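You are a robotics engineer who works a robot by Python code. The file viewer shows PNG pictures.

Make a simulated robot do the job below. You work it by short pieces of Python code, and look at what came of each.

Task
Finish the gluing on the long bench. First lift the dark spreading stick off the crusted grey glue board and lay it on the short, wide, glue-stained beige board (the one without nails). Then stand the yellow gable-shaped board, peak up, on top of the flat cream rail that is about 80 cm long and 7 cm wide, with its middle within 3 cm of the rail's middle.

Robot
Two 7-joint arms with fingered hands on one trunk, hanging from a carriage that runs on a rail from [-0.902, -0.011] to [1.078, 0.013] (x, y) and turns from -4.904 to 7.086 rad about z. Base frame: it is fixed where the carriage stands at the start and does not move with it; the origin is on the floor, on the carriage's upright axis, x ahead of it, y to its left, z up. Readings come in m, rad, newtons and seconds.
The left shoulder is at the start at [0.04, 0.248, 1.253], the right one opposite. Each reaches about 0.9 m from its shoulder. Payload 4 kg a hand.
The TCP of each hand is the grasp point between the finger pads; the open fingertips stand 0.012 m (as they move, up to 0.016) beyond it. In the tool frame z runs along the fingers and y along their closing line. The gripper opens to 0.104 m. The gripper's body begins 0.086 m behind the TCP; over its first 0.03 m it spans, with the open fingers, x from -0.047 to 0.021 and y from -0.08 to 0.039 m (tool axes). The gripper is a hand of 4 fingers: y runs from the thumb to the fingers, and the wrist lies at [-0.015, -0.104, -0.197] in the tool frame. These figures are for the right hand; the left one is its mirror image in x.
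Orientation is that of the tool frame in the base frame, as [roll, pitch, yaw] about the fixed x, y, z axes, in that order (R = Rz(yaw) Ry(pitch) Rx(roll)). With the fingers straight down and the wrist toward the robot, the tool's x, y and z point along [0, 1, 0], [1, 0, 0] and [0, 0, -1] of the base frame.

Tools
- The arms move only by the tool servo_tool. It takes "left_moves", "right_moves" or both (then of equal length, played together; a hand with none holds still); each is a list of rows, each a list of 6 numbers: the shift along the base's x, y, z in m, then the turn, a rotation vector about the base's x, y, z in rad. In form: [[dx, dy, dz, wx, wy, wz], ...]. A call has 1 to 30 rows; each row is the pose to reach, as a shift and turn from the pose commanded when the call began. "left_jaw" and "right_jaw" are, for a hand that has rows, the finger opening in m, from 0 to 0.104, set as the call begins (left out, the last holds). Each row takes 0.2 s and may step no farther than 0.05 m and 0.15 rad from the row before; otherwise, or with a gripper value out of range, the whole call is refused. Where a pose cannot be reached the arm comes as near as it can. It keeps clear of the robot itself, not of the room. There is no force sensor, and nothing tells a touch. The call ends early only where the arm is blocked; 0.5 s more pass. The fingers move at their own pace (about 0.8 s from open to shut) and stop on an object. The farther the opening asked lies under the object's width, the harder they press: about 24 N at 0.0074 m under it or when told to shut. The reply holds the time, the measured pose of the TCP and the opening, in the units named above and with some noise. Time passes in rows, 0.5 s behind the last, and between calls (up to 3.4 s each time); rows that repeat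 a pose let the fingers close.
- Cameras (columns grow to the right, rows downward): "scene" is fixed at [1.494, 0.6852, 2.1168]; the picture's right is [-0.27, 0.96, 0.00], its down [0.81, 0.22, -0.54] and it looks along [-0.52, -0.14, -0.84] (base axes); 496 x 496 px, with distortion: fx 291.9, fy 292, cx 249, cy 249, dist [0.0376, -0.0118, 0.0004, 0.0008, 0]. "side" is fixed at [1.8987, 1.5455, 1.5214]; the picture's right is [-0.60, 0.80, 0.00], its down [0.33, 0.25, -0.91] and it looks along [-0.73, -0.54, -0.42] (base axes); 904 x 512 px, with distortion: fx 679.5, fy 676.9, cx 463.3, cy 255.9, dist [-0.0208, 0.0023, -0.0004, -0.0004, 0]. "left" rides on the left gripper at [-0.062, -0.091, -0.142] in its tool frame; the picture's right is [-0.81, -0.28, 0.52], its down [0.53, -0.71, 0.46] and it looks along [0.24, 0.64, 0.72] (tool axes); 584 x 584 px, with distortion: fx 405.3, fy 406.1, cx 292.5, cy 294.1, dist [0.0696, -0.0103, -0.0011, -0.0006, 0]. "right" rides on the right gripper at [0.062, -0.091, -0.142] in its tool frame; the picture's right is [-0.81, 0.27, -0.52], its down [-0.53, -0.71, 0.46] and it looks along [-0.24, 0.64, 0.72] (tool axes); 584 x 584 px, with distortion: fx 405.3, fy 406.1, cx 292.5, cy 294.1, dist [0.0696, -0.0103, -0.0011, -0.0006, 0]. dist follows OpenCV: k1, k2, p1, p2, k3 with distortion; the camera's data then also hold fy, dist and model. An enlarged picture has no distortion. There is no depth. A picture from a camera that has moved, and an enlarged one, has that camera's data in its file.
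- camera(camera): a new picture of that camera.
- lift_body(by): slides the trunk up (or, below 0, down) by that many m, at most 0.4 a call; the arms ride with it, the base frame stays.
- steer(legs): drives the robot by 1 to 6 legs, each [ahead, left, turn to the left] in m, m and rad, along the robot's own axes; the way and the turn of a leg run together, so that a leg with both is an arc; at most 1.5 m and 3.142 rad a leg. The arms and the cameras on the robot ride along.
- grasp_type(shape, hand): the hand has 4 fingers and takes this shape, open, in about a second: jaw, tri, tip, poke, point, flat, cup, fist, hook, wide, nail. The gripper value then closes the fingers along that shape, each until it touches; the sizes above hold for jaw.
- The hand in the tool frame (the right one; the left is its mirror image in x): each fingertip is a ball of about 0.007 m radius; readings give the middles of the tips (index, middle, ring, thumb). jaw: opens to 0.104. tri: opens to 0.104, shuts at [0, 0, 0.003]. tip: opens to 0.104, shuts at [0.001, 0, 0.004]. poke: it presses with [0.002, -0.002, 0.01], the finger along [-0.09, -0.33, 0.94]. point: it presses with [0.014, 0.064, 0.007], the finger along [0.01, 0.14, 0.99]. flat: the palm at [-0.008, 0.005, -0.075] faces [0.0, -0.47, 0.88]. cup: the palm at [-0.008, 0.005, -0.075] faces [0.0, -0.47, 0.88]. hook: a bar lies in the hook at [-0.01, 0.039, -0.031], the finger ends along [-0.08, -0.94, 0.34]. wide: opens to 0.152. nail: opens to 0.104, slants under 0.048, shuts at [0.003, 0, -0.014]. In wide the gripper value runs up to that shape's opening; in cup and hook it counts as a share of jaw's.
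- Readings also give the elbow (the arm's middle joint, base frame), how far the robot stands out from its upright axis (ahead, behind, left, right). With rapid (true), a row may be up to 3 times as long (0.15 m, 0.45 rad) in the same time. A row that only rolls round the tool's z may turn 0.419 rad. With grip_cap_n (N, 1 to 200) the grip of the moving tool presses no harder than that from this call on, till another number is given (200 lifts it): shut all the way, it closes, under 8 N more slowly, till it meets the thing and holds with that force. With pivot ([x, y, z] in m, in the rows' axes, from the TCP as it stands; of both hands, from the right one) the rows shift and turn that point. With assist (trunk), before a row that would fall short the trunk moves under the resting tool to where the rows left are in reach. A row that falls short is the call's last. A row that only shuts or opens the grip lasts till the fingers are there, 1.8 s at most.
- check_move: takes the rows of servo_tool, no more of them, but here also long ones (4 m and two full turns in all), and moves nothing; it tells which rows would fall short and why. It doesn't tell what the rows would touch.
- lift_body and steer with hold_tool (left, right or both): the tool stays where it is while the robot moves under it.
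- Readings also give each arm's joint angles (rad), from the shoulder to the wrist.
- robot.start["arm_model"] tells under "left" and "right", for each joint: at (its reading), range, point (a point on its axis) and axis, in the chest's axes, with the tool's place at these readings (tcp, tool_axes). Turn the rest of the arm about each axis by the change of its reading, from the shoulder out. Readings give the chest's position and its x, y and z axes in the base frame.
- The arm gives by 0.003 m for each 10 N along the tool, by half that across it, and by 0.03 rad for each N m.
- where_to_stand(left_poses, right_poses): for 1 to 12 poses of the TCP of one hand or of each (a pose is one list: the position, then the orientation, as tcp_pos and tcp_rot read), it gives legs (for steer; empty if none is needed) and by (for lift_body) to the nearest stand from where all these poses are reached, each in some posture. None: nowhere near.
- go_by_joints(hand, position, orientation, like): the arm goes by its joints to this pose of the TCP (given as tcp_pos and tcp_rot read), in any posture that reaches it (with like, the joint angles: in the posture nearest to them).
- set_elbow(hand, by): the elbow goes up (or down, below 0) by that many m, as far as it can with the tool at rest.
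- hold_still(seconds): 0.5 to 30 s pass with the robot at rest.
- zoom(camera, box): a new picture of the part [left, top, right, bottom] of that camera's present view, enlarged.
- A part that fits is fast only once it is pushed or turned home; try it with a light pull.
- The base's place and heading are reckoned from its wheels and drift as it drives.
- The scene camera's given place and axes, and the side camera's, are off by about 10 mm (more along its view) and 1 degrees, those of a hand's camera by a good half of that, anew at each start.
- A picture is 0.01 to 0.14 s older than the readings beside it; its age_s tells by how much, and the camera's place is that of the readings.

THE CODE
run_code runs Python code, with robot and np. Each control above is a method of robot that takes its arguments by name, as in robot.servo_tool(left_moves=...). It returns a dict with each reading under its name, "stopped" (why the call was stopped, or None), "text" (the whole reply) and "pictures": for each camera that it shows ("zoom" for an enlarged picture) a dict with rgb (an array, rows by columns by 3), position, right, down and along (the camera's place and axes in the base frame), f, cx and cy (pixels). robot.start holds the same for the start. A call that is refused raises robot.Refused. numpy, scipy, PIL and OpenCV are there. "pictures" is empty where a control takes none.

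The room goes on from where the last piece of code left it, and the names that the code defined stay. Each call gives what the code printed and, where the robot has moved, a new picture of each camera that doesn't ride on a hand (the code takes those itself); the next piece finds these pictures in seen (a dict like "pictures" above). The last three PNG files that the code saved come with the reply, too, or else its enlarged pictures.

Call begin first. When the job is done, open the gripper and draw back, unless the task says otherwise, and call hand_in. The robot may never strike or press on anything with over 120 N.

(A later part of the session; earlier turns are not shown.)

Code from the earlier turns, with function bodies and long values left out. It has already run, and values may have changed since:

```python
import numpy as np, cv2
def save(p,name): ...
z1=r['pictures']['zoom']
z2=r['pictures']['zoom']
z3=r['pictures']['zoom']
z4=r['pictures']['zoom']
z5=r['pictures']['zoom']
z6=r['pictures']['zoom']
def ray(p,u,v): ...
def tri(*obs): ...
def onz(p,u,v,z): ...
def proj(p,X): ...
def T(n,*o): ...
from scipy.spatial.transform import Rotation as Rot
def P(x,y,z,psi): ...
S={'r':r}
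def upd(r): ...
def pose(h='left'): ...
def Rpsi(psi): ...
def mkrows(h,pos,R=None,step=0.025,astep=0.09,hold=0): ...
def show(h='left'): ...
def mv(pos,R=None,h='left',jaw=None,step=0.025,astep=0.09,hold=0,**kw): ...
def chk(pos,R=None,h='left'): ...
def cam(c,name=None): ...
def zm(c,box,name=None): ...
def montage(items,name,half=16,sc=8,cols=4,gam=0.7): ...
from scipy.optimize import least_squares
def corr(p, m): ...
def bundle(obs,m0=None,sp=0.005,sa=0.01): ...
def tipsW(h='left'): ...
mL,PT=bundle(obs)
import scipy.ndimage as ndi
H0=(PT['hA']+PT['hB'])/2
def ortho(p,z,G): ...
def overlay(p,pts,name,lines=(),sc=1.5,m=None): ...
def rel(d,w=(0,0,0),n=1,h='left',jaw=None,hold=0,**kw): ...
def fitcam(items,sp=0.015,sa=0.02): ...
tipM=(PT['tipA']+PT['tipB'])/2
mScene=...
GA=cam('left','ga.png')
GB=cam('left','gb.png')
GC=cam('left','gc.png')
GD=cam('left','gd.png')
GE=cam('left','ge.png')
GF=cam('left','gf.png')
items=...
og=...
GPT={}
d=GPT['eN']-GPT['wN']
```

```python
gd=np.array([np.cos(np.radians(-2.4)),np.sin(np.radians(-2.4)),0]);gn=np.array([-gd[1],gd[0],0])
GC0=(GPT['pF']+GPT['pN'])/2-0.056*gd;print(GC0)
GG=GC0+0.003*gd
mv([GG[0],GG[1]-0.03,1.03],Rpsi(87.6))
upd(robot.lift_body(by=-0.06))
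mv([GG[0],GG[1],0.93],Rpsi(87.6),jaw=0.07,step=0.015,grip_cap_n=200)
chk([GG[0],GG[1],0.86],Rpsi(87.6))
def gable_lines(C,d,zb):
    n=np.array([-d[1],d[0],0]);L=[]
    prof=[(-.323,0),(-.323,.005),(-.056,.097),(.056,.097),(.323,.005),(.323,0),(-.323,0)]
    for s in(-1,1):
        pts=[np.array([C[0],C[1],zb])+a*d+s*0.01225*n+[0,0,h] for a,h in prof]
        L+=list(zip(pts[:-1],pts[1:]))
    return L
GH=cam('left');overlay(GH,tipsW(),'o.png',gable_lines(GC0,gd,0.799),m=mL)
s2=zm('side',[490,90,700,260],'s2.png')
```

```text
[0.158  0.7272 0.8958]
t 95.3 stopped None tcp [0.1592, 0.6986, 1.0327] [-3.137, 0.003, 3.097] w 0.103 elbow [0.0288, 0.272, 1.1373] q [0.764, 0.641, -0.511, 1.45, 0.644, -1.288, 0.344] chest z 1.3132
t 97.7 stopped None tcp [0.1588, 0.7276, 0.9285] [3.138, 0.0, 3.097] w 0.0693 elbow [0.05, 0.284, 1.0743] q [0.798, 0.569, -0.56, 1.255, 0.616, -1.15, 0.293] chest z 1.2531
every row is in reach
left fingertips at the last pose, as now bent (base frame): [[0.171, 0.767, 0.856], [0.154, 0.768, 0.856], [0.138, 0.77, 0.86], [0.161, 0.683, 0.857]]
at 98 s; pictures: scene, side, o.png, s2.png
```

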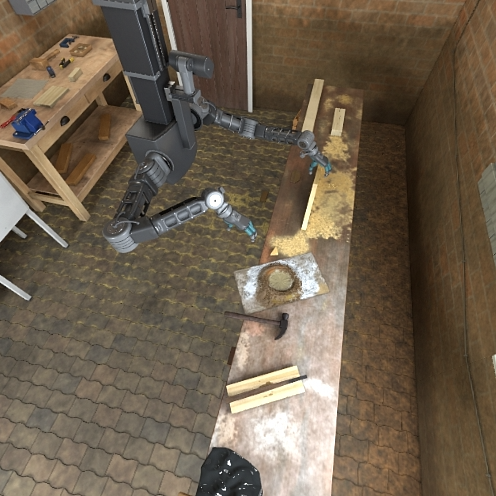

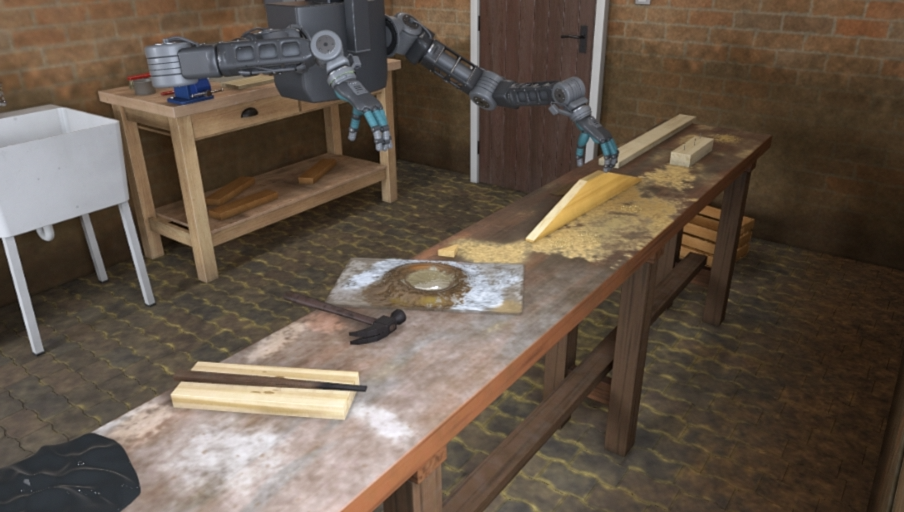

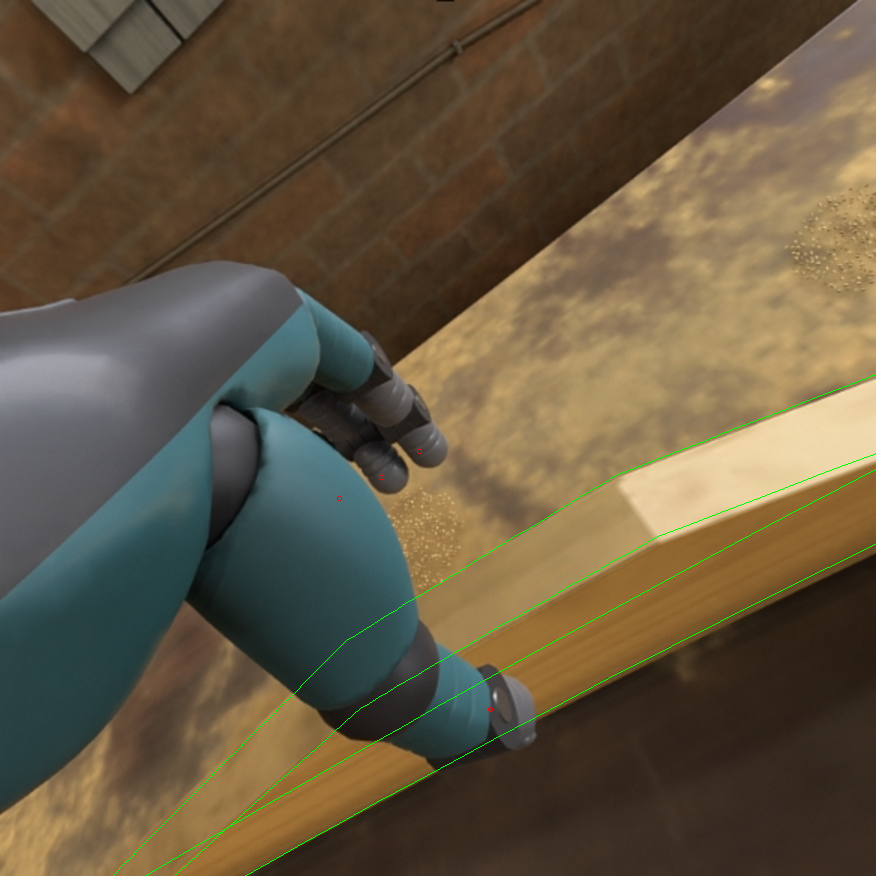

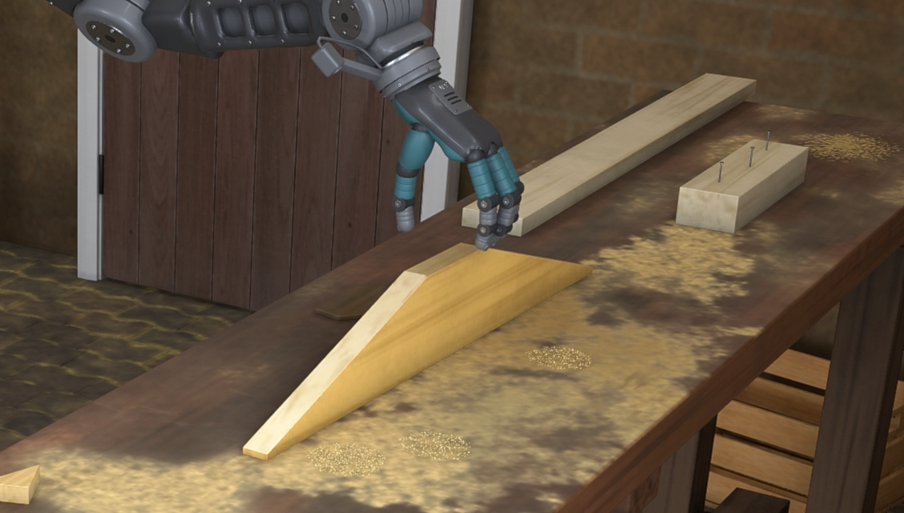

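```python
p,R=pose()
rel([GG[0]-p[0],GG[1]-p[1],0.865-p[2]],n=6)
r=rel([0,0,0],hold=2,jaw=0.036);print(tipsW())
r=rel([0,0,0],hold=5,jaw=0.0,grip_cap_n=7);print(r['left_fingertips'])
GI=cam('left');overlay(GI,tipsW(),'o.png',gable_lines(GC0,gd,0.799),m=mL)
s2=zm('side',[490,90,700,260],'s2.png')
```

```text
t 99.4 stopped None tcp [0.1633, 0.7256, 0.8659] [3.138, 0.0, 3.097] w 0.0693 elbow [0.063, 0.279, 1.0577] q [0.738, 0.527, -0.578, 1.164, 0.578, -1.021, 0.284] chest z 1.2531
t 100.9 stopped None tcp [0.1633, 0.7257, 0.8662] [3.138, 0.0, 3.097] w 0.034 elbow [0.0657, 0.2783, 1.0565] q [0.738, 0.527, -0.578, 1.164, 0.578, -1.021, 0.284] chest z 1.2531
[[0.1708 0.7504 0.8623]
 [0.1539 0.7511 0.863 ]
 [0.1373 0.753  0.8662]
 [0.1622 0.7    0.8629]]
t 102.9 stopped None tcp [0.1633, 0.7259, 0.8663] [3.138, 0.0, 3.095] w 0.0208 elbow [0.0657, 0.2783, 1.0565] q [0.74, 0.527, -0.578, 1.162, 0.579, -1.021, 0.283] chest z 1.2531
[[-0.0059, 0.0167, 0.0034], [0.0116, 0.0182, 0.004], [0.0283, 0.0175, 0.0004], [0.0004, -0.0199, 0.003]]
at 103 s; pictures: scene, side, o.png, s2.png
```

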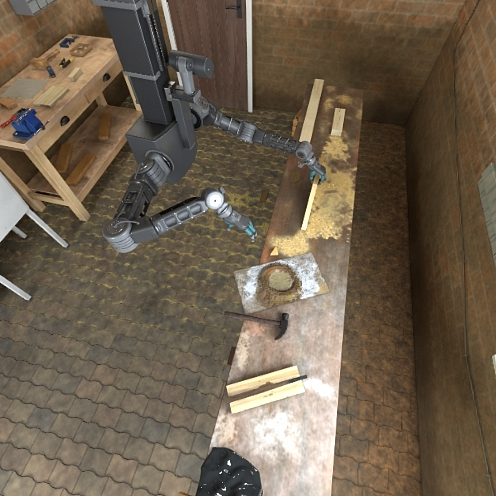

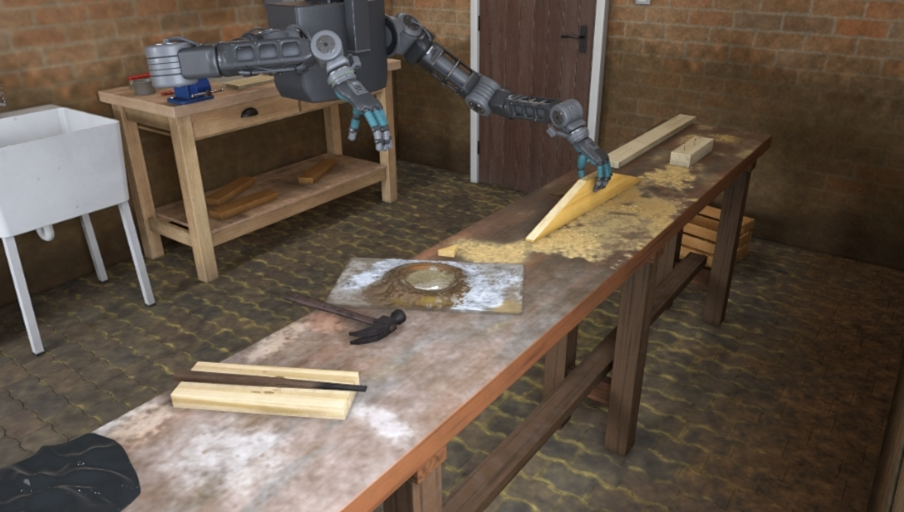

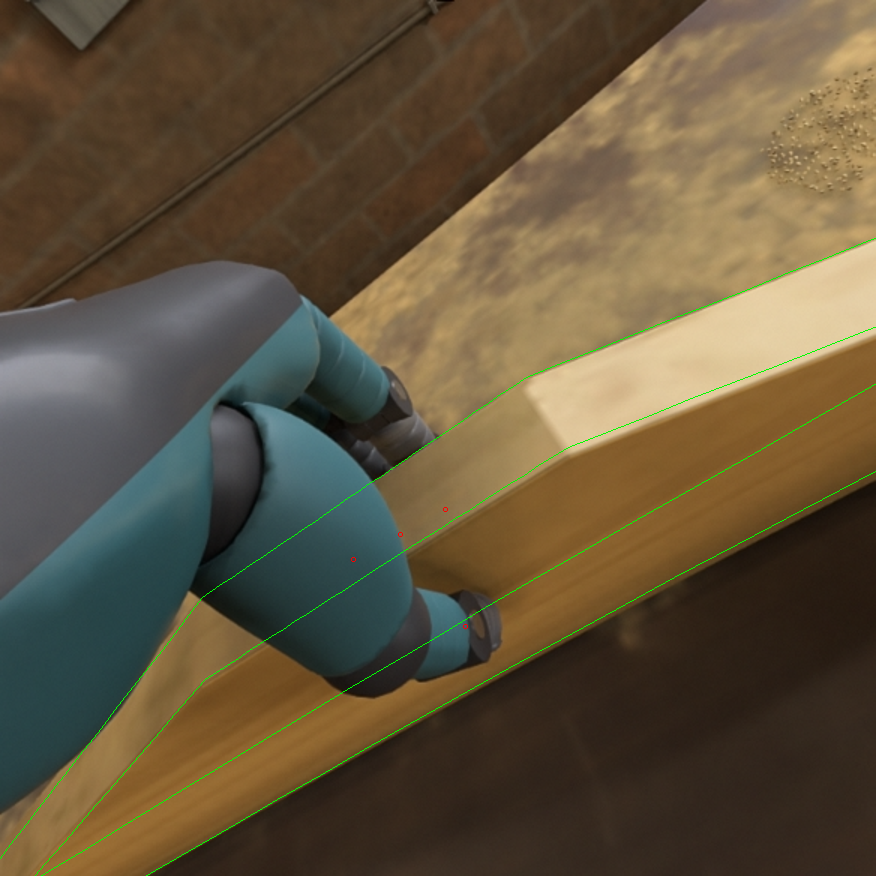

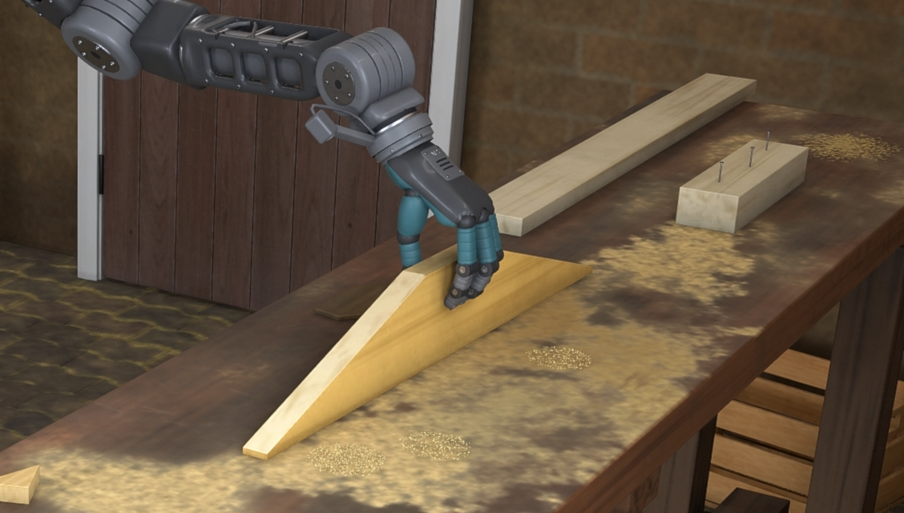

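```python
r=rel([0,0,0],hold=3,jaw=0.0,grip_cap_n=200);print(r['left_fingertips'])
pg,Rg=pose()
GJ=cam('left');overlay(GJ,tipsW(),'o1.png',gable_lines(GC0,gd,0.799),m=mL)
r=rel([0,0,0.02],n=5);print(r['left_fingertips'])
def held_lines():
    p,R=pose();f=lambda X:p+R.apply(Rg.inv().apply(X-pg))
    return [(f(a),f(b)) for a,b in gable_lines(GC0,gd,0.799)]
GK=cam('left');overlay(GK,tipsW(),'o.png',held_lines(),m=mL)
s2=zm('side',[490,90,700,260],'s2.png')
```

```text
t 103.8 stopped None tcp [0.1634, 0.7259, 0.866] [3.14, 0.001, 3.095] w 0.0182 elbow [0.0657, 0.2783, 1.0565] q [0.738, 0.527, -0.578, 1.162, 0.581, -1.019, 0.279] chest z 1.2531
[[-0.0059, 0.0167, 0.0034], [0.011, 0.0167, 0.0037], [0.0275, 0.0183, -0.0002], [-0.0003, -0.0168, 0.0038]]
t 106.0 stopped None tcp [0.1628, 0.7255, 0.8842] [3.138, 0.001, 3.098] w 0.0174 elbow [0.06, 0.277, 1.0643] q [0.75, 0.539, -0.567, 1.201, 0.586, -1.063, 0.29] chest z 1.2541
[[-0.0048, 0.0165, 0.0038], [0.0123, 0.0175, 0.0042], [0.0267, 0.0171, -0.0003], [-0.0003, -0.0168, 0.0038]]
at 106 s; pictures: scene, side, o1.png, o.png, s2.png
```

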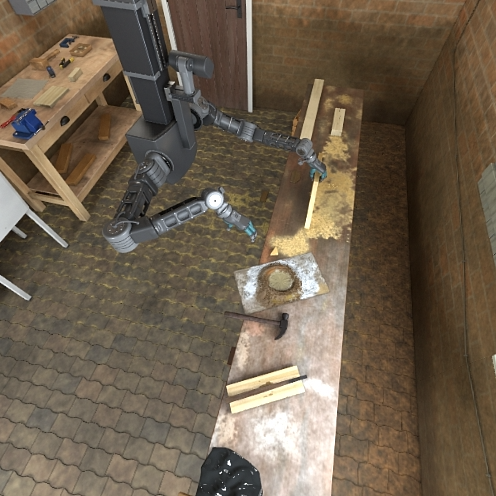

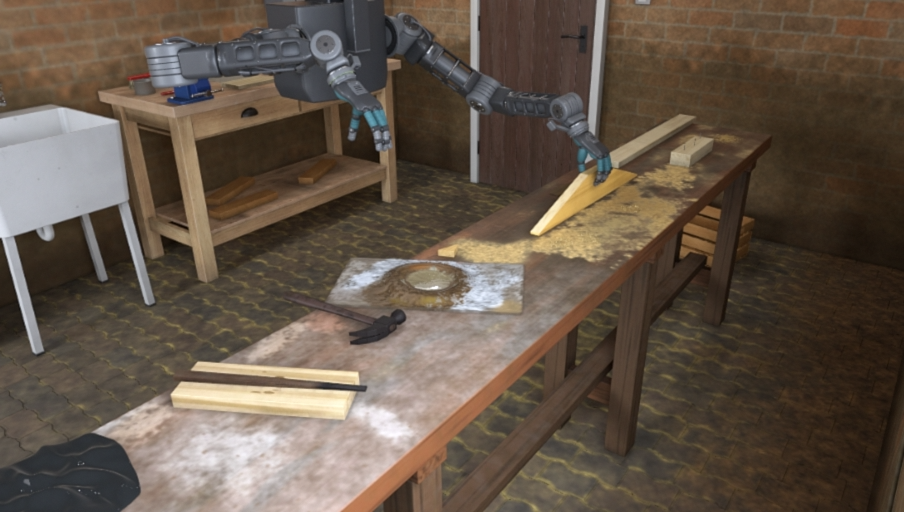

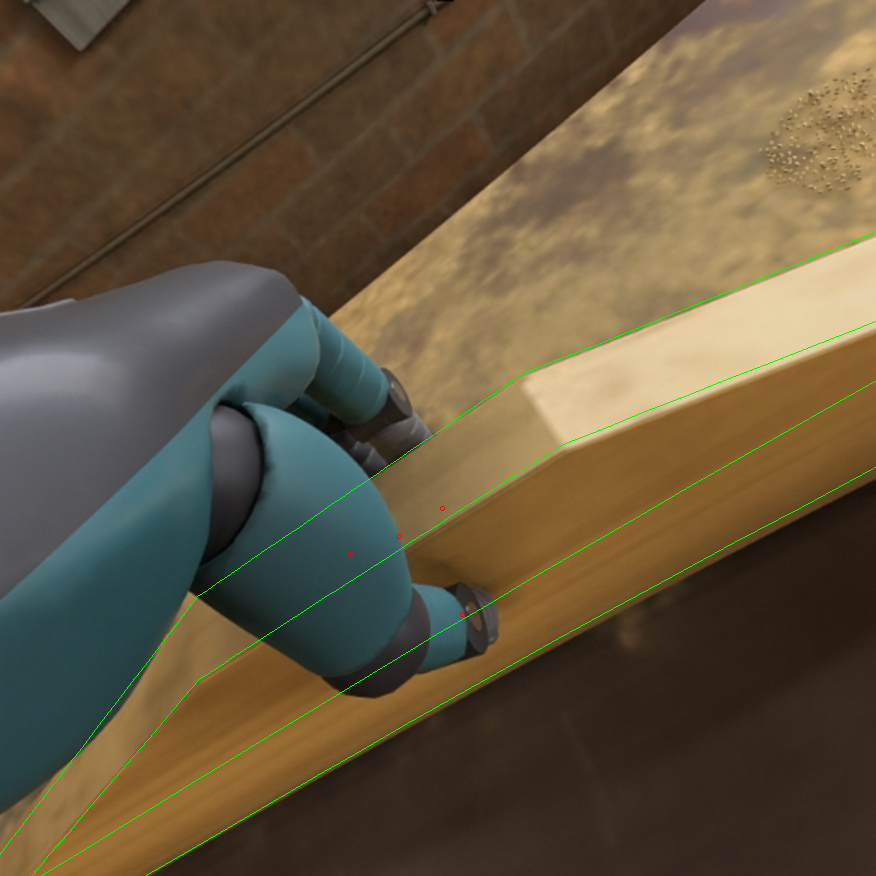

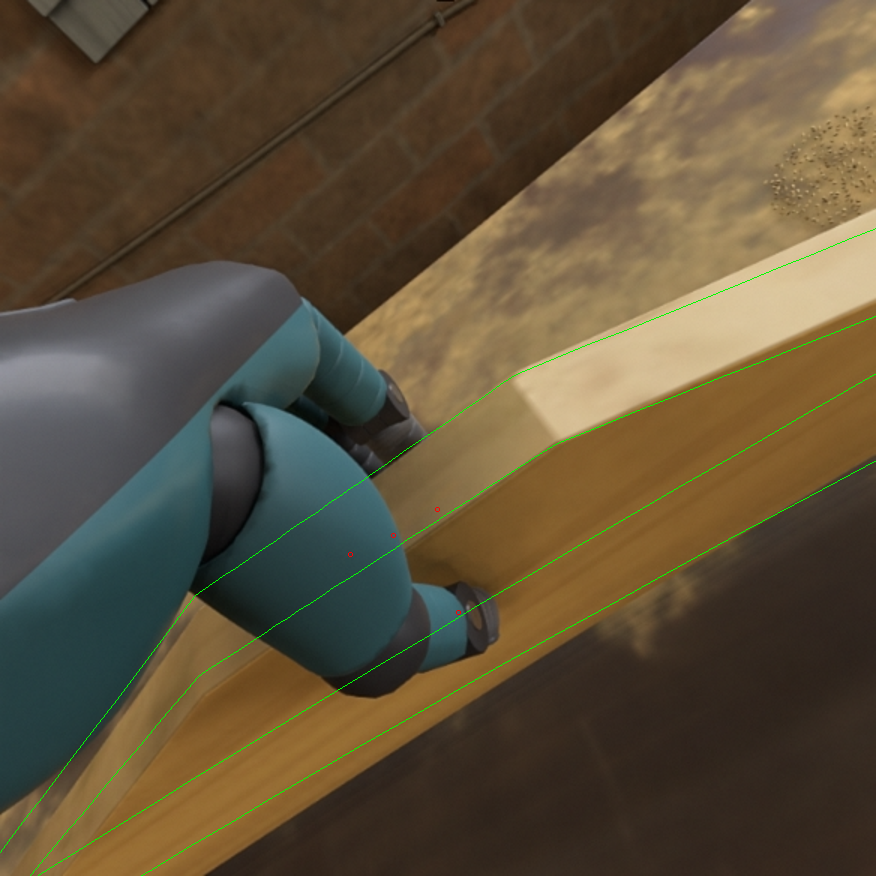

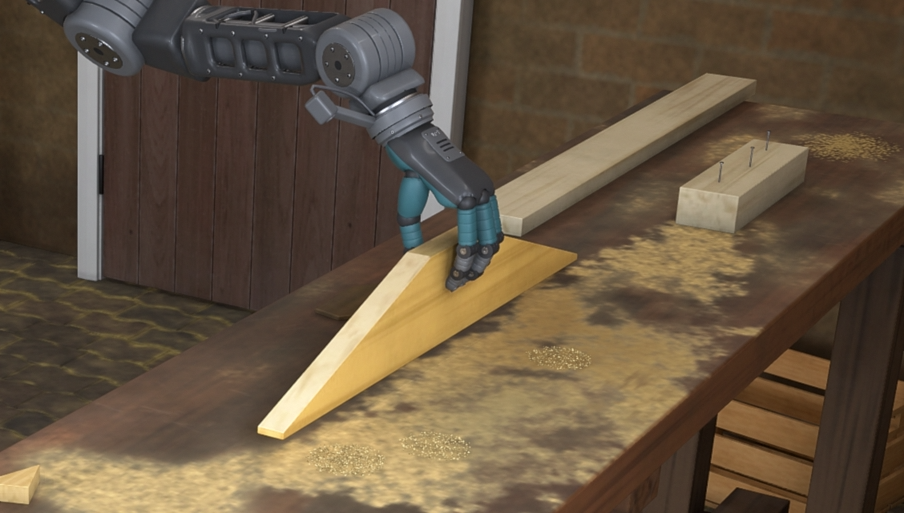

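```python
r=rel([0,0,0.03],n=5)
upd(robot.hold_still(seconds=2));print(S['r']['left_fingertips'],S['r']['left_width'])
GK2=cam('left')
print('change',np.abs(GK2['rgb'][380:480,330:430].astype(int)-GK['rgb'][380:480,330:430]).mean())
r=rel([0,0,0.07],n=8)
GK3=cam('left');overlay(GK3,tipsW(),'o.png',held_lines(),m=mL)
s2=zm('side',[490,70,700,240],'s2.png')
s3=zm('scene',[265,130,375,240],'s3.png')
```

```text
t 107.4 stopped None tcp [0.1632, 0.7257, 0.9163] [3.138, -0.001, 3.098] w 0.0174 elbow [0.0566, 0.2826, 1.0708] q [0.778, 0.555, -0.555, 1.246, 0.597, -1.133, 0.295] chest z 1.2541
[[-0.0048, 0.0165, 0.0038], [0.0111, 0.0164, 0.0041], [0.0284, 0.0173, -0.0001], [-0.0003, -0.0168, 0.0038]] 0.0174
change 15.841666666666667
t 111.5 stopped None tcp [0.1642, 0.7258, 0.9855] [3.138, 0.001, 3.098] w 0.0174 elbow [0.0504, 0.296, 1.0906] q [0.857, 0.574, -0.529, 1.321, 0.627, -1.276, 0.298] chest z 1.2541
at 111 s; pictures: scene, side, o.png, s2.png, s3.png
```

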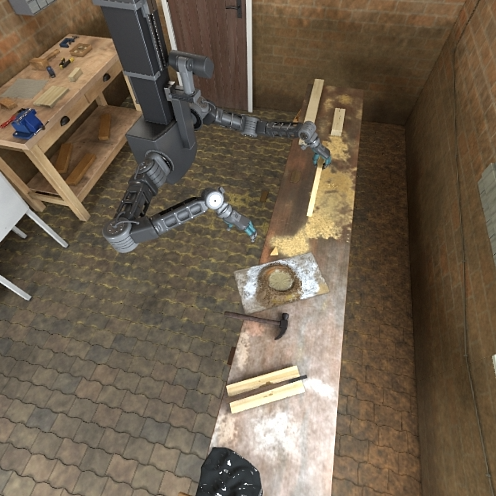

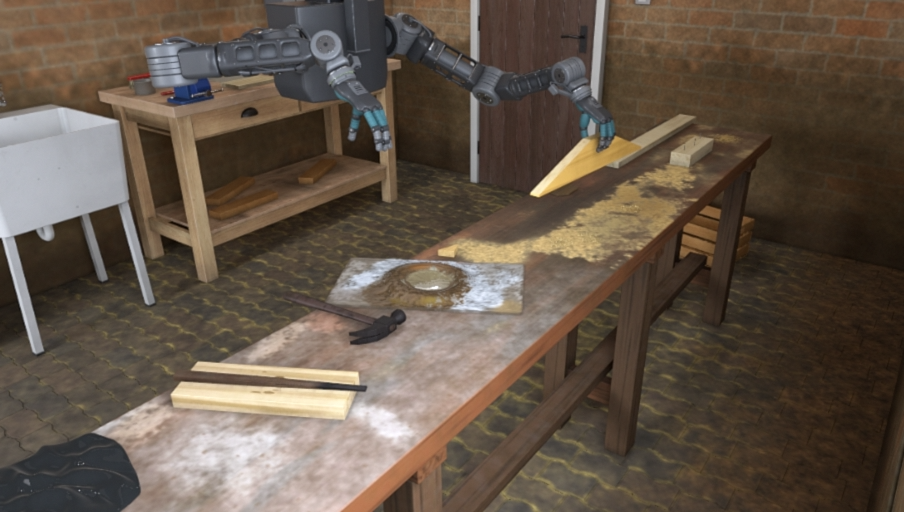

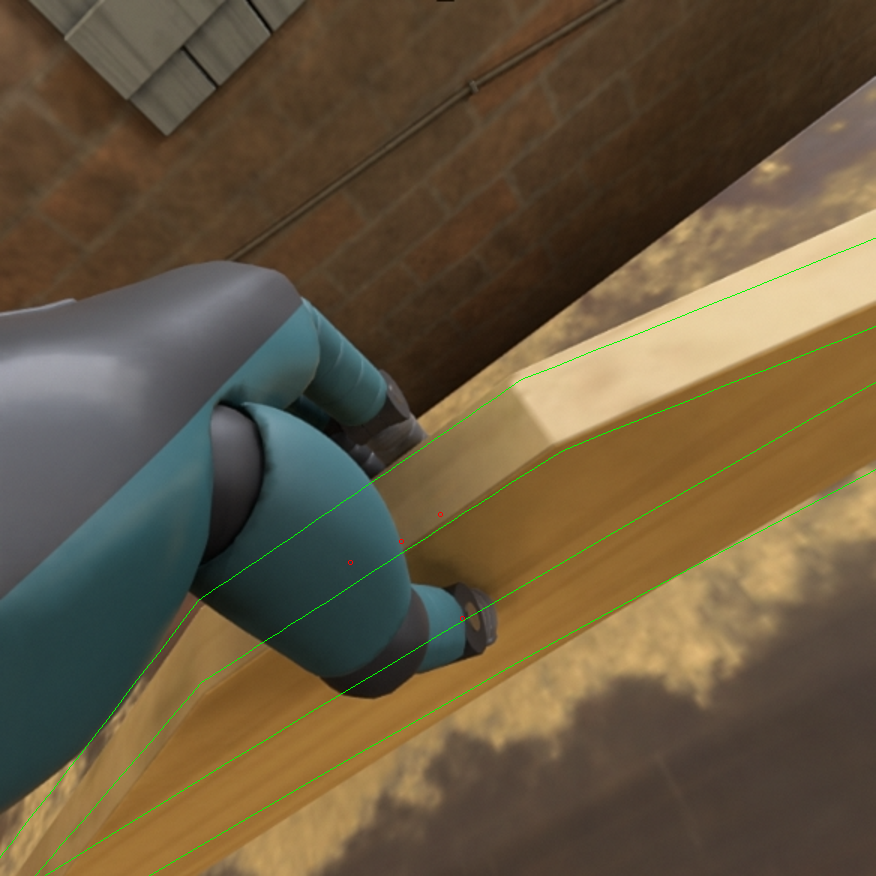

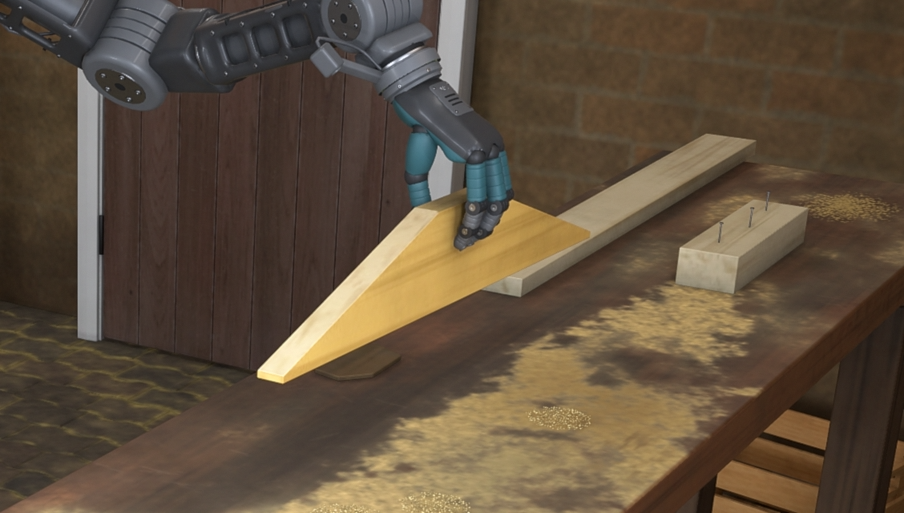

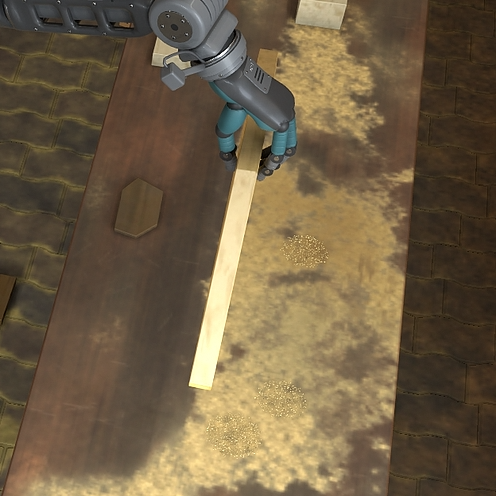

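```python
sc0=robot.start['pictures']['scene']
print('door foot',onz(corr(sc0,mScene),250,110,0.0),onz(corr(sc0,mScene),400,125,0.0))
rel([0,-0.08,0.01],n=8)
h=S['r']['robot x, y, heading'][2];D=np.array([-0.80,-0.0097])
r=upd(robot.steer(legs=[[D@[np.cos(h),np.sin(h)],D@[-np.sin(h),np.cos(h)],0.0]]));print(r['text'])
RA=cam('left');overlay(RA,tipsW(),'o.png',held_lines(),m=mL)
```

```text
door foot [-1.8153 -0.203   0.    ] [-1.9273  1.5722  0.    ]
t 113.5 stopped None tcp [0.163, 0.6457, 0.9958] [3.138, 0.001, 3.098] w 0.0174 elbow [-0.0026, 0.242, 1.0727] q [0.66, 0.747, -0.464, 1.71, 0.67, -1.381, 0.447] chest z 1.2523
t: 118.1
left_tcp_pos: [-0.625, 0.639, 0.9968]
left_tcp_rot: [3.138, 0.002, 3.086]
left_width: 0.0168
left_shape: jaw
left_fingertips: [[-0.005, 0.0157, 0.0039], [0.0104, 0.0166, 0.0035], [0.0273, 0.0154, -0.0003], [-0.0003, -0.0168, 0.0038]]
left_joint angles: [0.663, 0.745, -0.464, 1.707, 0.672, -1.382, 0.445]
left_elbow: [-0.792, 0.2392, 1.0714]
right_tcp_pos: [-0.0078, 0.4375, 1.0973]
right_tcp_rot: [3.141, 0.001, 3.078]
right_width: 0.1033
right_shape: jaw
right_fingertips: [[0.0062, 0.058, 0.0034], [-0.0108, 0.0596, 0.0037], [-0.0282, 0.0587, 0.0004], [0.0, -0.0586, 0.0022]]
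right_joint angles: [1.953, 1.47, -1.826, 2.311, -1.957, 1.216, -2.227]
right_elbow: [0.2241, 0.0594, 1.2708]
trunk travel left (down, up): [-0.375, 0.388]
robot x, y, heading: [-0.3478, -0.0038, 1.509]
stands out: [0.68, 0.094, 0.54, 0.639]
chest position: [-0.3487, -0.0055, 1.2522]
chest axes: [[0.0612, 0.9981, -0.0005], [-0.9981, 0.0612, -0.0001], [0.0, 0.0005, 1.0]]
at 118 s; pictures: scene, side, o.png
```

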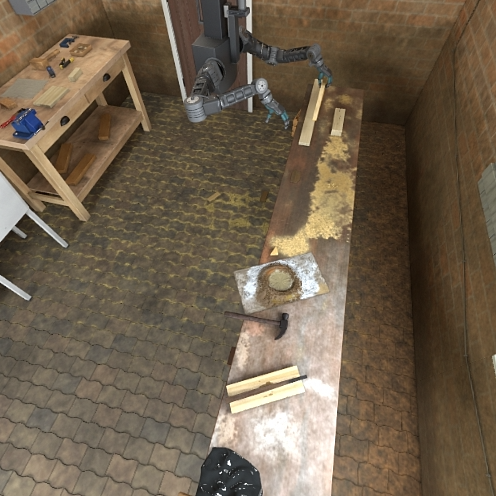

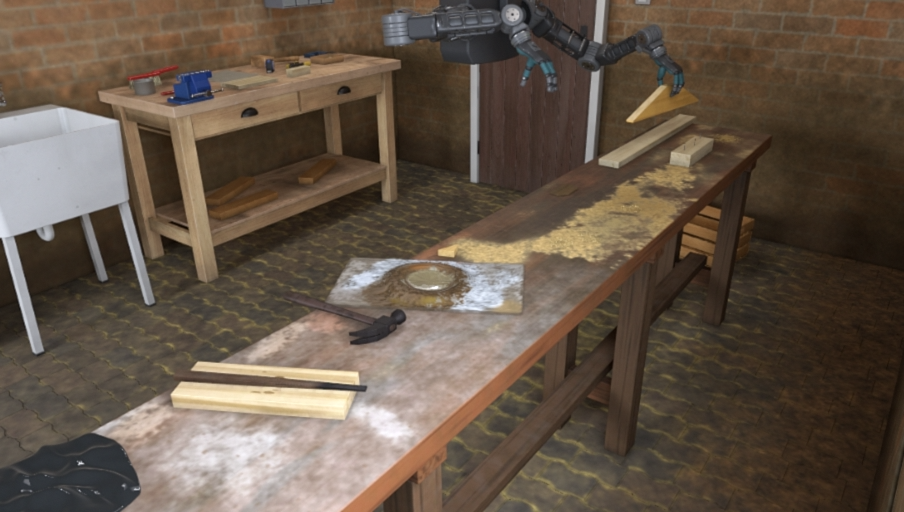

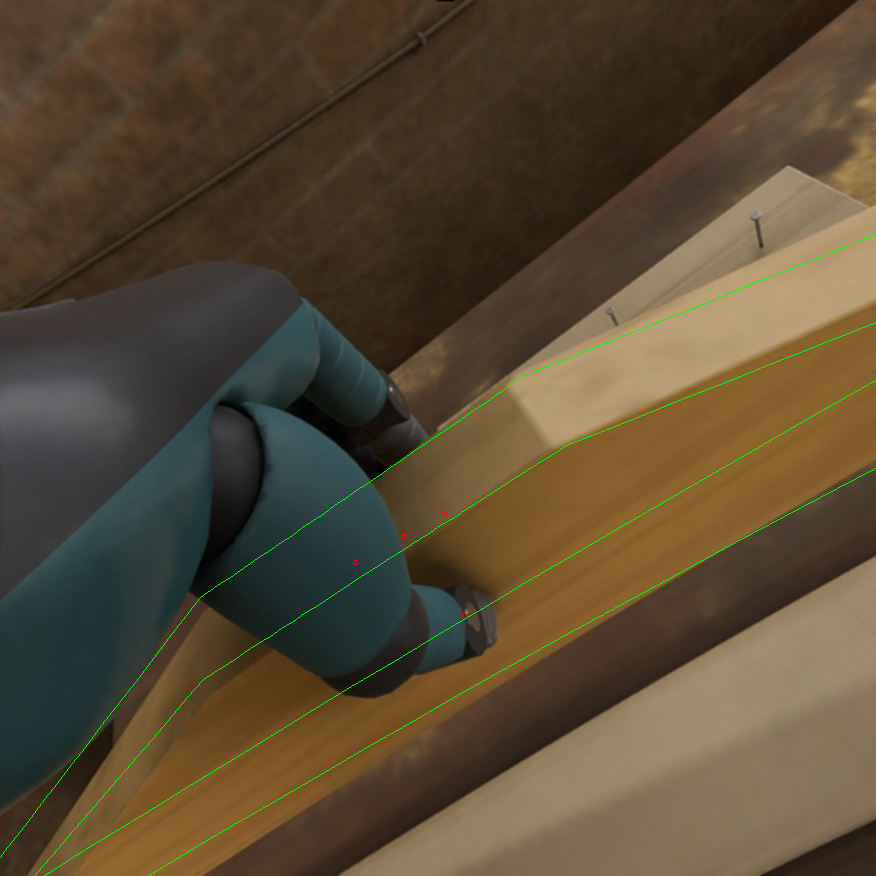

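```python
def fakecam(pos,R):
    p0,R0=RA['tcp'];q=corr(RA,mL);D=R*R0.inv();c=dict(q)
    c['position']=np.array(pos)+D.apply(q['position']-p0)
    for k in('right','down','along'):c[k]=D.apply(q[k])
    return c
near=np.array([[-0.235,0.634,.822],[-0.235,0.559,.822]]);far=np.array([[-1.035,0.62,.822],[-1.035,0.545,.822]])
for pos,psi in(([-0.36,0.66,1.0],87),([-0.30,0.64,1.02],87),([-0.40,0.68,1.05],87)):
    print(pos,proj(fakecam(pos,Rpsi(psi)),near).round().tolist())
for pos,psi in(([-0.97,0.61,1.0],87),([-0.95,0.60,1.06],87),([-1.02,0.60,1.0],95),([-1.02,0.63,1.0],110)):
    print(pos,proj(fakecam(pos,Rpsi(psi)),far).round().tolist())
print(robot.check_move(left_moves=mkrows('left',[-1.02,0.61,1.0],Rpsi(95)))['text'])
```

```text
[-0.36, 0.66, 1.0] [[612.0, 390.0], [749.0, 519.0]]
[-0.3, 0.64, 1.02] [[506.0, 418.0], [595.0, 530.0]]
[-0.4, 0.68, 1.05] [[698.0, 406.0], [850.0, 533.0]]
[-0.97, 0.61, 1.0] [[340.0, 478.0], [388.0, 593.0]]
[-0.95, 0.6, 1.06] [[347.0, 487.0], [387.0, 584.0]]
[-1.02, 0.6, 1.0] [[389.0, 430.0], [432.0, 541.0]]
[-1.02, 0.63, 1.0] [[399.0, 465.0], [417.0, 594.0]]
every row is in reach
left fingertips at the last pose, as now bent (base frame): [[-1.017, 0.626, 0.996], [-1.032, 0.626, 0.996], [-1.05, 0.623, 1.0], [-1.019, 0.592, 0.997]]
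at 118 s; pictures: scene, side
```

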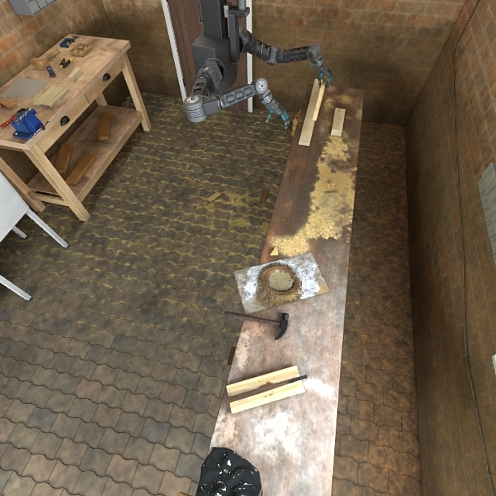

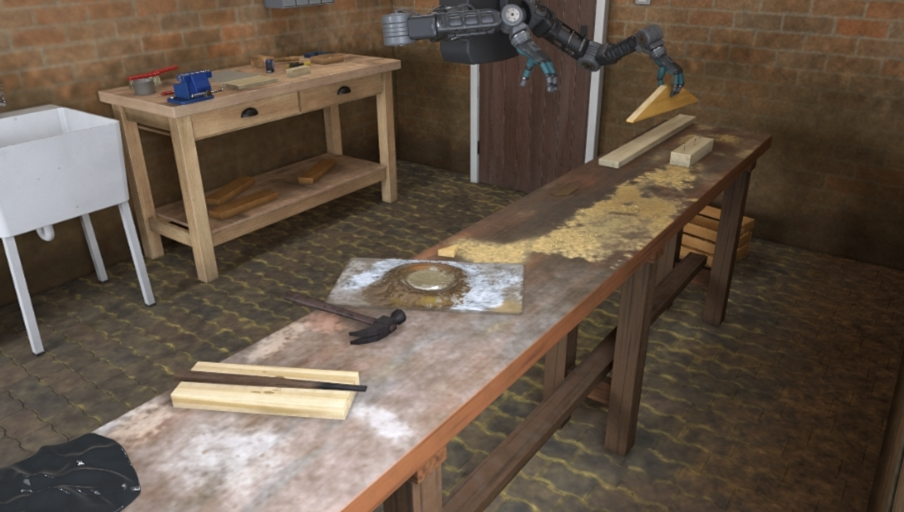

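```python
mv([0.10,0.40,1.13],None,h='right')
mv([-0.31,0.635,1.01],None,step=0.015);RB=cam('left','rb.png')
mv([-0.21,0.63,1.0],None,step=0.015);RC=cam('left','rc.png')
```

```text
t 119.5 stopped None tcp [0.103, 0.3979, 1.1298] [3.139, -0.001, 3.078] w 0.1033 elbow [0.2237, -0.0286, 1.235] q [1.969, 1.766, -1.702, 2.238, -1.77, 1.248, -2.641] chest z 1.2522
t 124.4 stopped None tcp [-0.3107, 0.6356, 1.0123] [3.138, -0.001, 3.088] w 0.0159 elbow [-0.5905, 0.3263, 1.0797] q [0.948, 0.106, -0.827, 1.442, 0.286, -1.574, 0.798] chest z 1.252
t 126.2 stopped None tcp [-0.2096, 0.63, 0.9983] [3.138, 0.0, 3.085] w 0.0163 elbow [-0.5252, 0.3431, 1.1273] q [1.129, -0.079, -1.07, 1.145, 0.382, -1.464, 0.99] chest z 1.2518
at 126 s; pictures: scene, side, rb.png, rc.png
```

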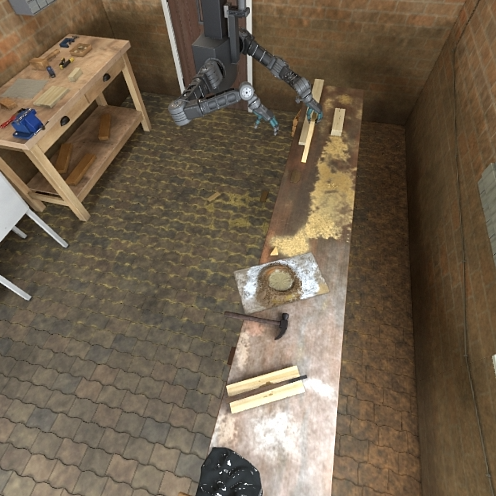

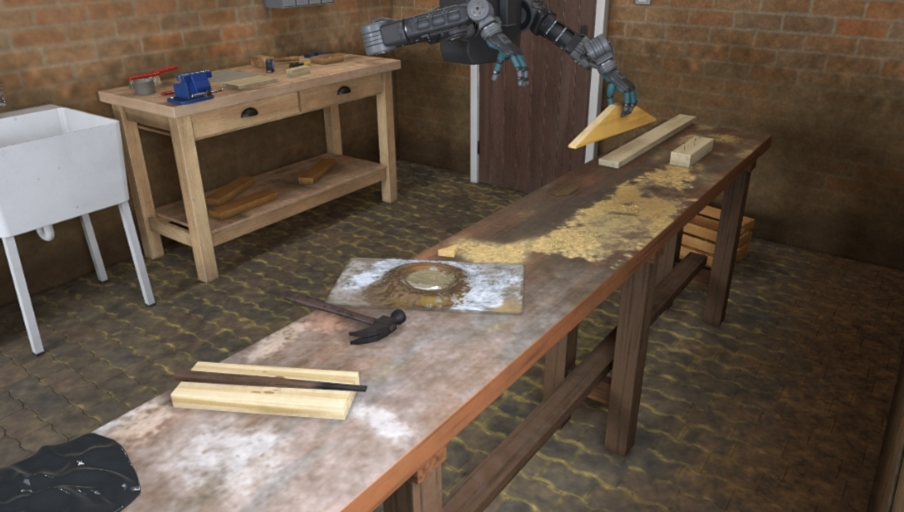

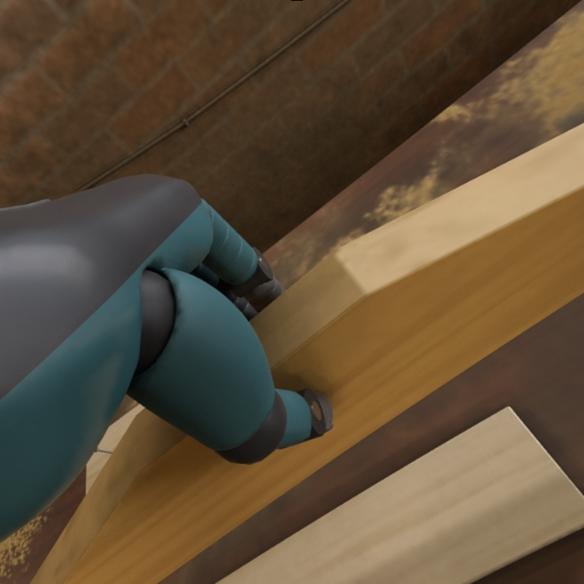

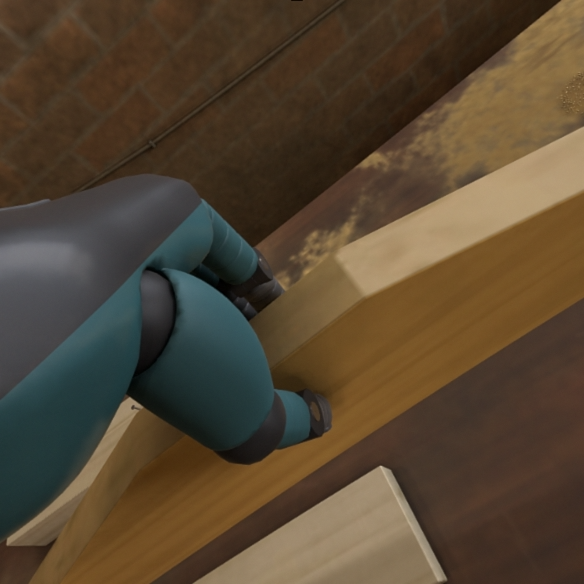

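```python
s2=zm('side',[550,60,720,200],'s2.png')
s3=zm('scene',[275,70,375,170],'s3.png')
items=[('RB r1',RB,510,406),('RC r1',RC,380,466),('RC r2',RC,437,582),('RC pF',RC,335,255),('RC pN',RC,362,297),('RC qN',RC,135,477),('RB edge',RB,300,531),('RA e',RA,400,480)]
montage(items,'m.png',cols=4,half=18,sc=7,gam=0.9)
```

```text
at 126 s; pictures: s2.png, s3.png, m.png
```

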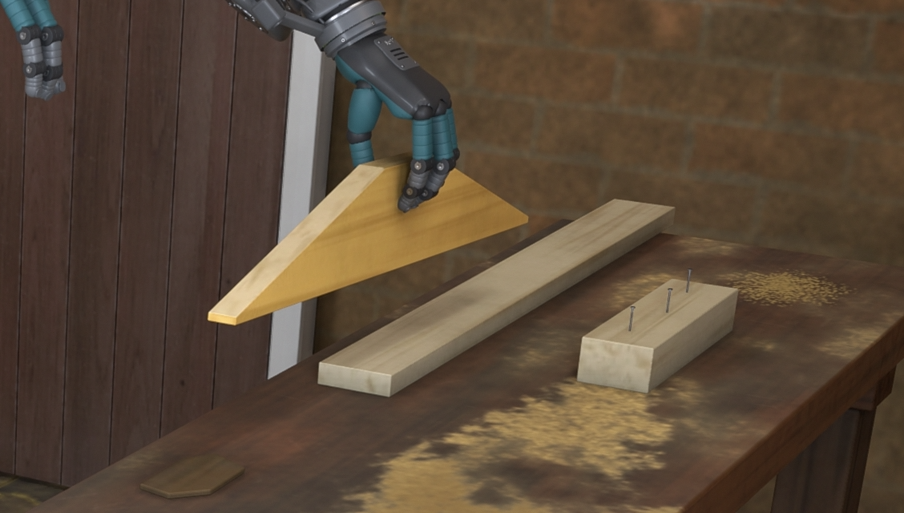

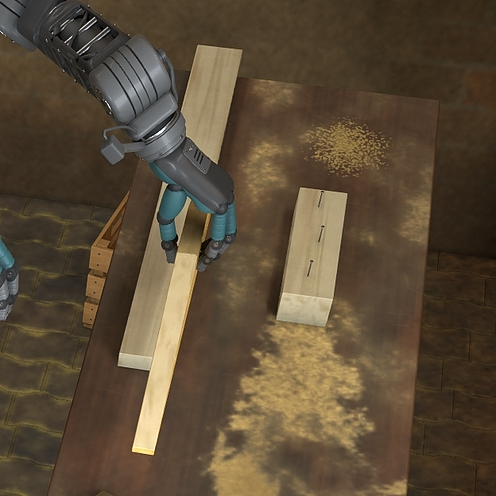

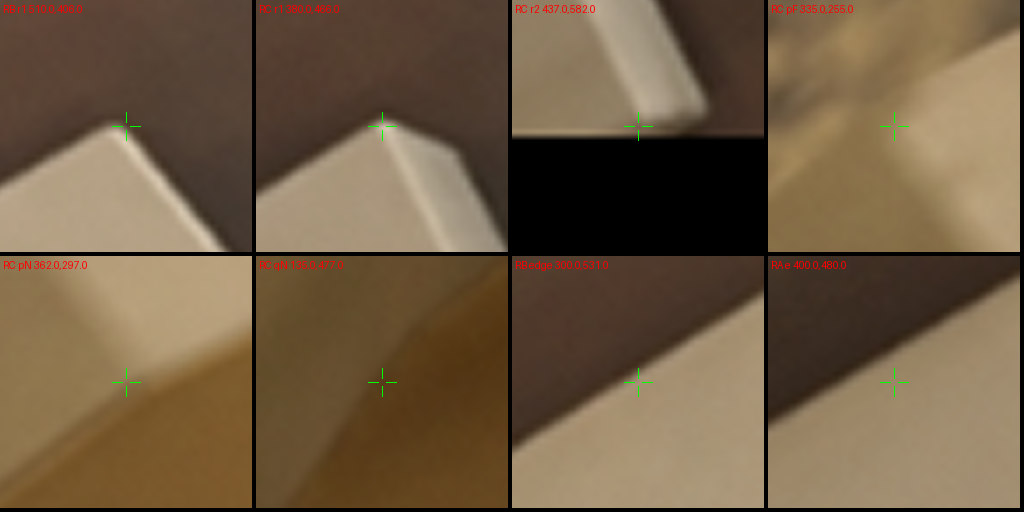

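```python
r1=T('r1',(corr(RB,mL),508.3,405.3),(corr(RC,mL),380,465))
zr=r1[2]
r2=onz(corr(RC,mL),437.3,581.3,zr);print('r2',r2)
def edge_v(p,u,v0,w=8):
    g=p['rgb'][:,u-1:u+2].astype(float).mean((1,2));d=np.abs(np.gradient(ndi.gaussian_filter1d(g,0.8)))
    lo=max(0,int(v0)-w);seg=d[lo:int(v0)+w+1];k=seg.argmax();a=max(k-2,0);s=seg[a:k+3]
    return lo+a+(s*np.arange(len(s))).sum()/s.sum()
for p,line in((RA,((230,582),(580,372))),(RB,((222,580),(500,410)))):
    for u in np.linspace(line[0][0]+15,line[1][0]-5,4).astype(int):
        v=edge_v(p,u,np.interp(u,[line[0][0],line[1][0]],[line[0][1],line[1][1]]));print(u,round(v,1),onz(corr(p,mL),u,v,zr))
print('near edge',[onz(corr(RA,mL),u,edge_v(RA,u,v),zr) for u,v in((540,565),(575,547))])
# gable bottom edge in RC
be=[(u,edge_v(RC,u,np.interp(u,[152,583],[583,297]))) for u in(170,250,330,420,500,575)];print(np.round(be,1).tolist())
```

```text
r1 [-0.2383  0.6325  0.8201] [0.0005 0.0005]
r2 [-0.2384  0.5579  0.8201]
245 570.4 [-0.7934  0.6291  0.8201]
355 502.4 [-0.6857  0.6296  0.8201]
465 437.4 [-0.5907  0.6299  0.8201]
575 374.9 [-0.5089  0.6301  0.8201]
237 569.1 [-0.497   0.6312  0.8201]
323 515.2 [-0.406   0.6315  0.8201]
409 463.2 [-0.3232  0.6318  0.8201]
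495 413.0 [-0.2491  0.6319  0.8201]
near edge [array([-0.5971,  0.5539,  0.8201]), array([-0.5756,  0.554 ,  0.8201])]
[[170.0, 568.7], [250.0, 513.8], [330.0, 459.7], [420.0, 400.7], [500.0, 349.4], [575.0, 302.3]]
at 126 s; pictures: none, as the robot has not moved
```

```python
# gable model in its own frame: x along (toward world +x), y across, z up from its base
GM={'eF':[.323,.012,.005],'eN':[.323,-.012,.005],'eFb':[.323,.012,0],'eNb':[.323,-.012,0],'pF':[.056,.012,.096],'pN':[.056,-.012,.096],'wF':[-.323,.012,.005],'wFb':[-.323,.012,0],'wN':[-.323,-.012,.005],'qN':[-.056,-.012,.096]}
GM={k:np.array(v) for k,v in GM.items()}
G0=lambda k:np.array([GC0[0],GC0[1],0.7995])+Rot.from_euler('z',-2.4,degrees=True).apply(GM[k])
sideI=[(z6,203,157,PT['b1']),(z6,760,192,PT['b2']),(z6,709,310,PT['b3']),(z6,108,271,PT['b4']),(z1,521,332,tipM),
 (z2,108,448,GPT['eN']),(z2,131,453,GPT['eF']),(z2,270,271,GPT['pN']),(z2,291,276,GPT['pF']),(z2,456,267,G0('wF')),(s2,319,363,r2),(s2,391,375,r1),(z2,327,210,r2),(z2,386,219,r1)]
sceneI=[(z3,120,408,PT['b1']),(z3,303,355,PT['b2']),(z3,326,421,PT['b3']),(z3,134,478,PT['b4']),(z3,317,220,tipM),(z3,172,109,H0),
 (z5,230,342,GPT['eN']),(z5,252,345,GPT['eF']),(z5,289,118,GPT['pN']),(z5,309,121,GPT['pF']),(z4,270,349,G0('wF')),(z4,161,295,r2),(z4,206,299,r1),(s3,119,351,r2)]
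mSide=fitcam(sideI);mScene=fitcam(sceneI)
for n,o in(('far N',[(corr(s2,mSide),613,199),(corr(s3,mScene),198,44)]),('far F',[(corr(s2,mSide),675,207),(corr(s3,mScene),243,49)])):
    T(n,*o);print([onz(*a,zr) for a in o])
```

```text
[-0.0009  0.0014  0.0067 -0.0044  0.0047  0.0124] [ 0.8  0.  -0.5 -1.3 -2.4  3.1  0.6  0.4  2.1 -7.5  0.5  2.2  1.6  3.4
 -1.2  1.1  0.9  0.9  1.2  0.6 -0.5 -1.1 -0.7 -0.1 -0.9 -1.8 -0.8 -0.1]
[ 0.0093 -0.0033 -0.0027 -0.0003 -0.0108  0.0183] [-1.1 -1.1  0.2 -0.6 -0.3  0.5 -0.6  0.2  1.3 -1.8 -0.5 -1.9  0.8  1.
  1.2  2.8  0.  -0.2  1.1  0.6  0.9 -0.8 -1.3 -2.1 -1.3  0.7 -1.4  0.2]
far N [-1.049   0.5522  0.8219] [0.0014 0.0014]
[array([-1.0522,  0.5501,  0.8201]), array([-1.0549,  0.5528,  0.8201])]
far F [-1.0513  0.6267  0.8214] [0.0011 0.0011]
[array([-1.0532,  0.6252,  0.8201]), array([-1.0558,  0.6273,  0.8201])]
at 126 s; pictures: none, as the robot has not moved
```

```python
def lineres(q,A,B,pts):
    out=[]
    for u,v in pts:
        o,d=ray(q,u,v);n=np.cross(A-o,B-o);n/=np.linalg.norm(n);out.append(q['f']*(n@d))
    return np.array(out)
def edges(p,specs):
    return [[(u,edge_v(p,u,np.interp(u,[a[0],b[0]],[a[1],b[1]]),w)) for u in np.linspace(a[0],b[0],5).astype(int)] for a,b,w in specs]
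def fitgable(p,pts,fixed,x0,specs):
    q=corr(p,mL);E=edges(p,specs)
    def f(x):
        W=lambda k:x[:3]+Rot.from_euler('xyz',x[3:]).apply(GM[k])
        res=[(proj(q,W(k))[0]-[u,v])/2 for k,u,v in pts]
        res+=[lineres(q,W('eNb'),W('eNb')+W('wN')-W('eN'),E[0])/1.5,lineres(q,W('pF'),W('eF'),E[1])/1.5,lineres(q,W('pN'),W('eN'),E[2])/1.5]
        res+=[(proj(c,W(k))[0]-[u,v])/3 for c,k,u,v in fixed]
        return np.concatenate(res)
    s=least_squares(f,x0,x_scale=0.01);sd=np.sqrt(np.diag(np.linalg.inv(s.jac.T@s.jac)))
    print('gable base mid',s.x[:3],'rpy deg',np.degrees(s.x[3:]),'sd',sd[:3],np.degrees(sd[3:]));print(s.fun.round(1));return s.x
p,R=pose()
cs,cc=corr(s2,mSide),corr(s3,mScene)
SP=[((170,569),(575,302),8),((365,235),(575,130),6),((385,286),(575,194),6)]
xg=fitgable(RC,[('pF',334.5,253),('pN',363.5,296)],[(cs,'eN',209,312),(cs,'eF',237,317),(cs,'wF',528,216),(cs,'pN',360,165),(cs,'pF',385,170),(cc,'eN',132,448),(cc,'eF',155,450)],np.r_[p-[0.005,0,0.066],0,0,0],SP)
print(p,np.degrees(R.as_euler('xyz')))
```

```text
gable base mid [-0.21    0.6268  0.933 ] rpy deg [-0.5853 -3.8615  0.3511] sd [0.0006 0.0006 0.001 ] [0.3762 0.2625 0.1853]
[ 0.2  0.   0.1  0.2  0.6 -0.  -0.5 -1.2 -1.6 -1.7 -1.5 -1.2 -0.9 -0.9
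  0.8  0.9  1.2  0.8  1.  -0.7 -0.1 -1.3 -0.1 -0.9 -0.6 -1.  -0.5 -1.
 -1.  -0.3 -0.9 -1.1 -0.4]
[-0.2096  0.63    0.9983] [179.7942   0.     176.7575]
at 126 s; pictures: none, as the robot has not moved
```

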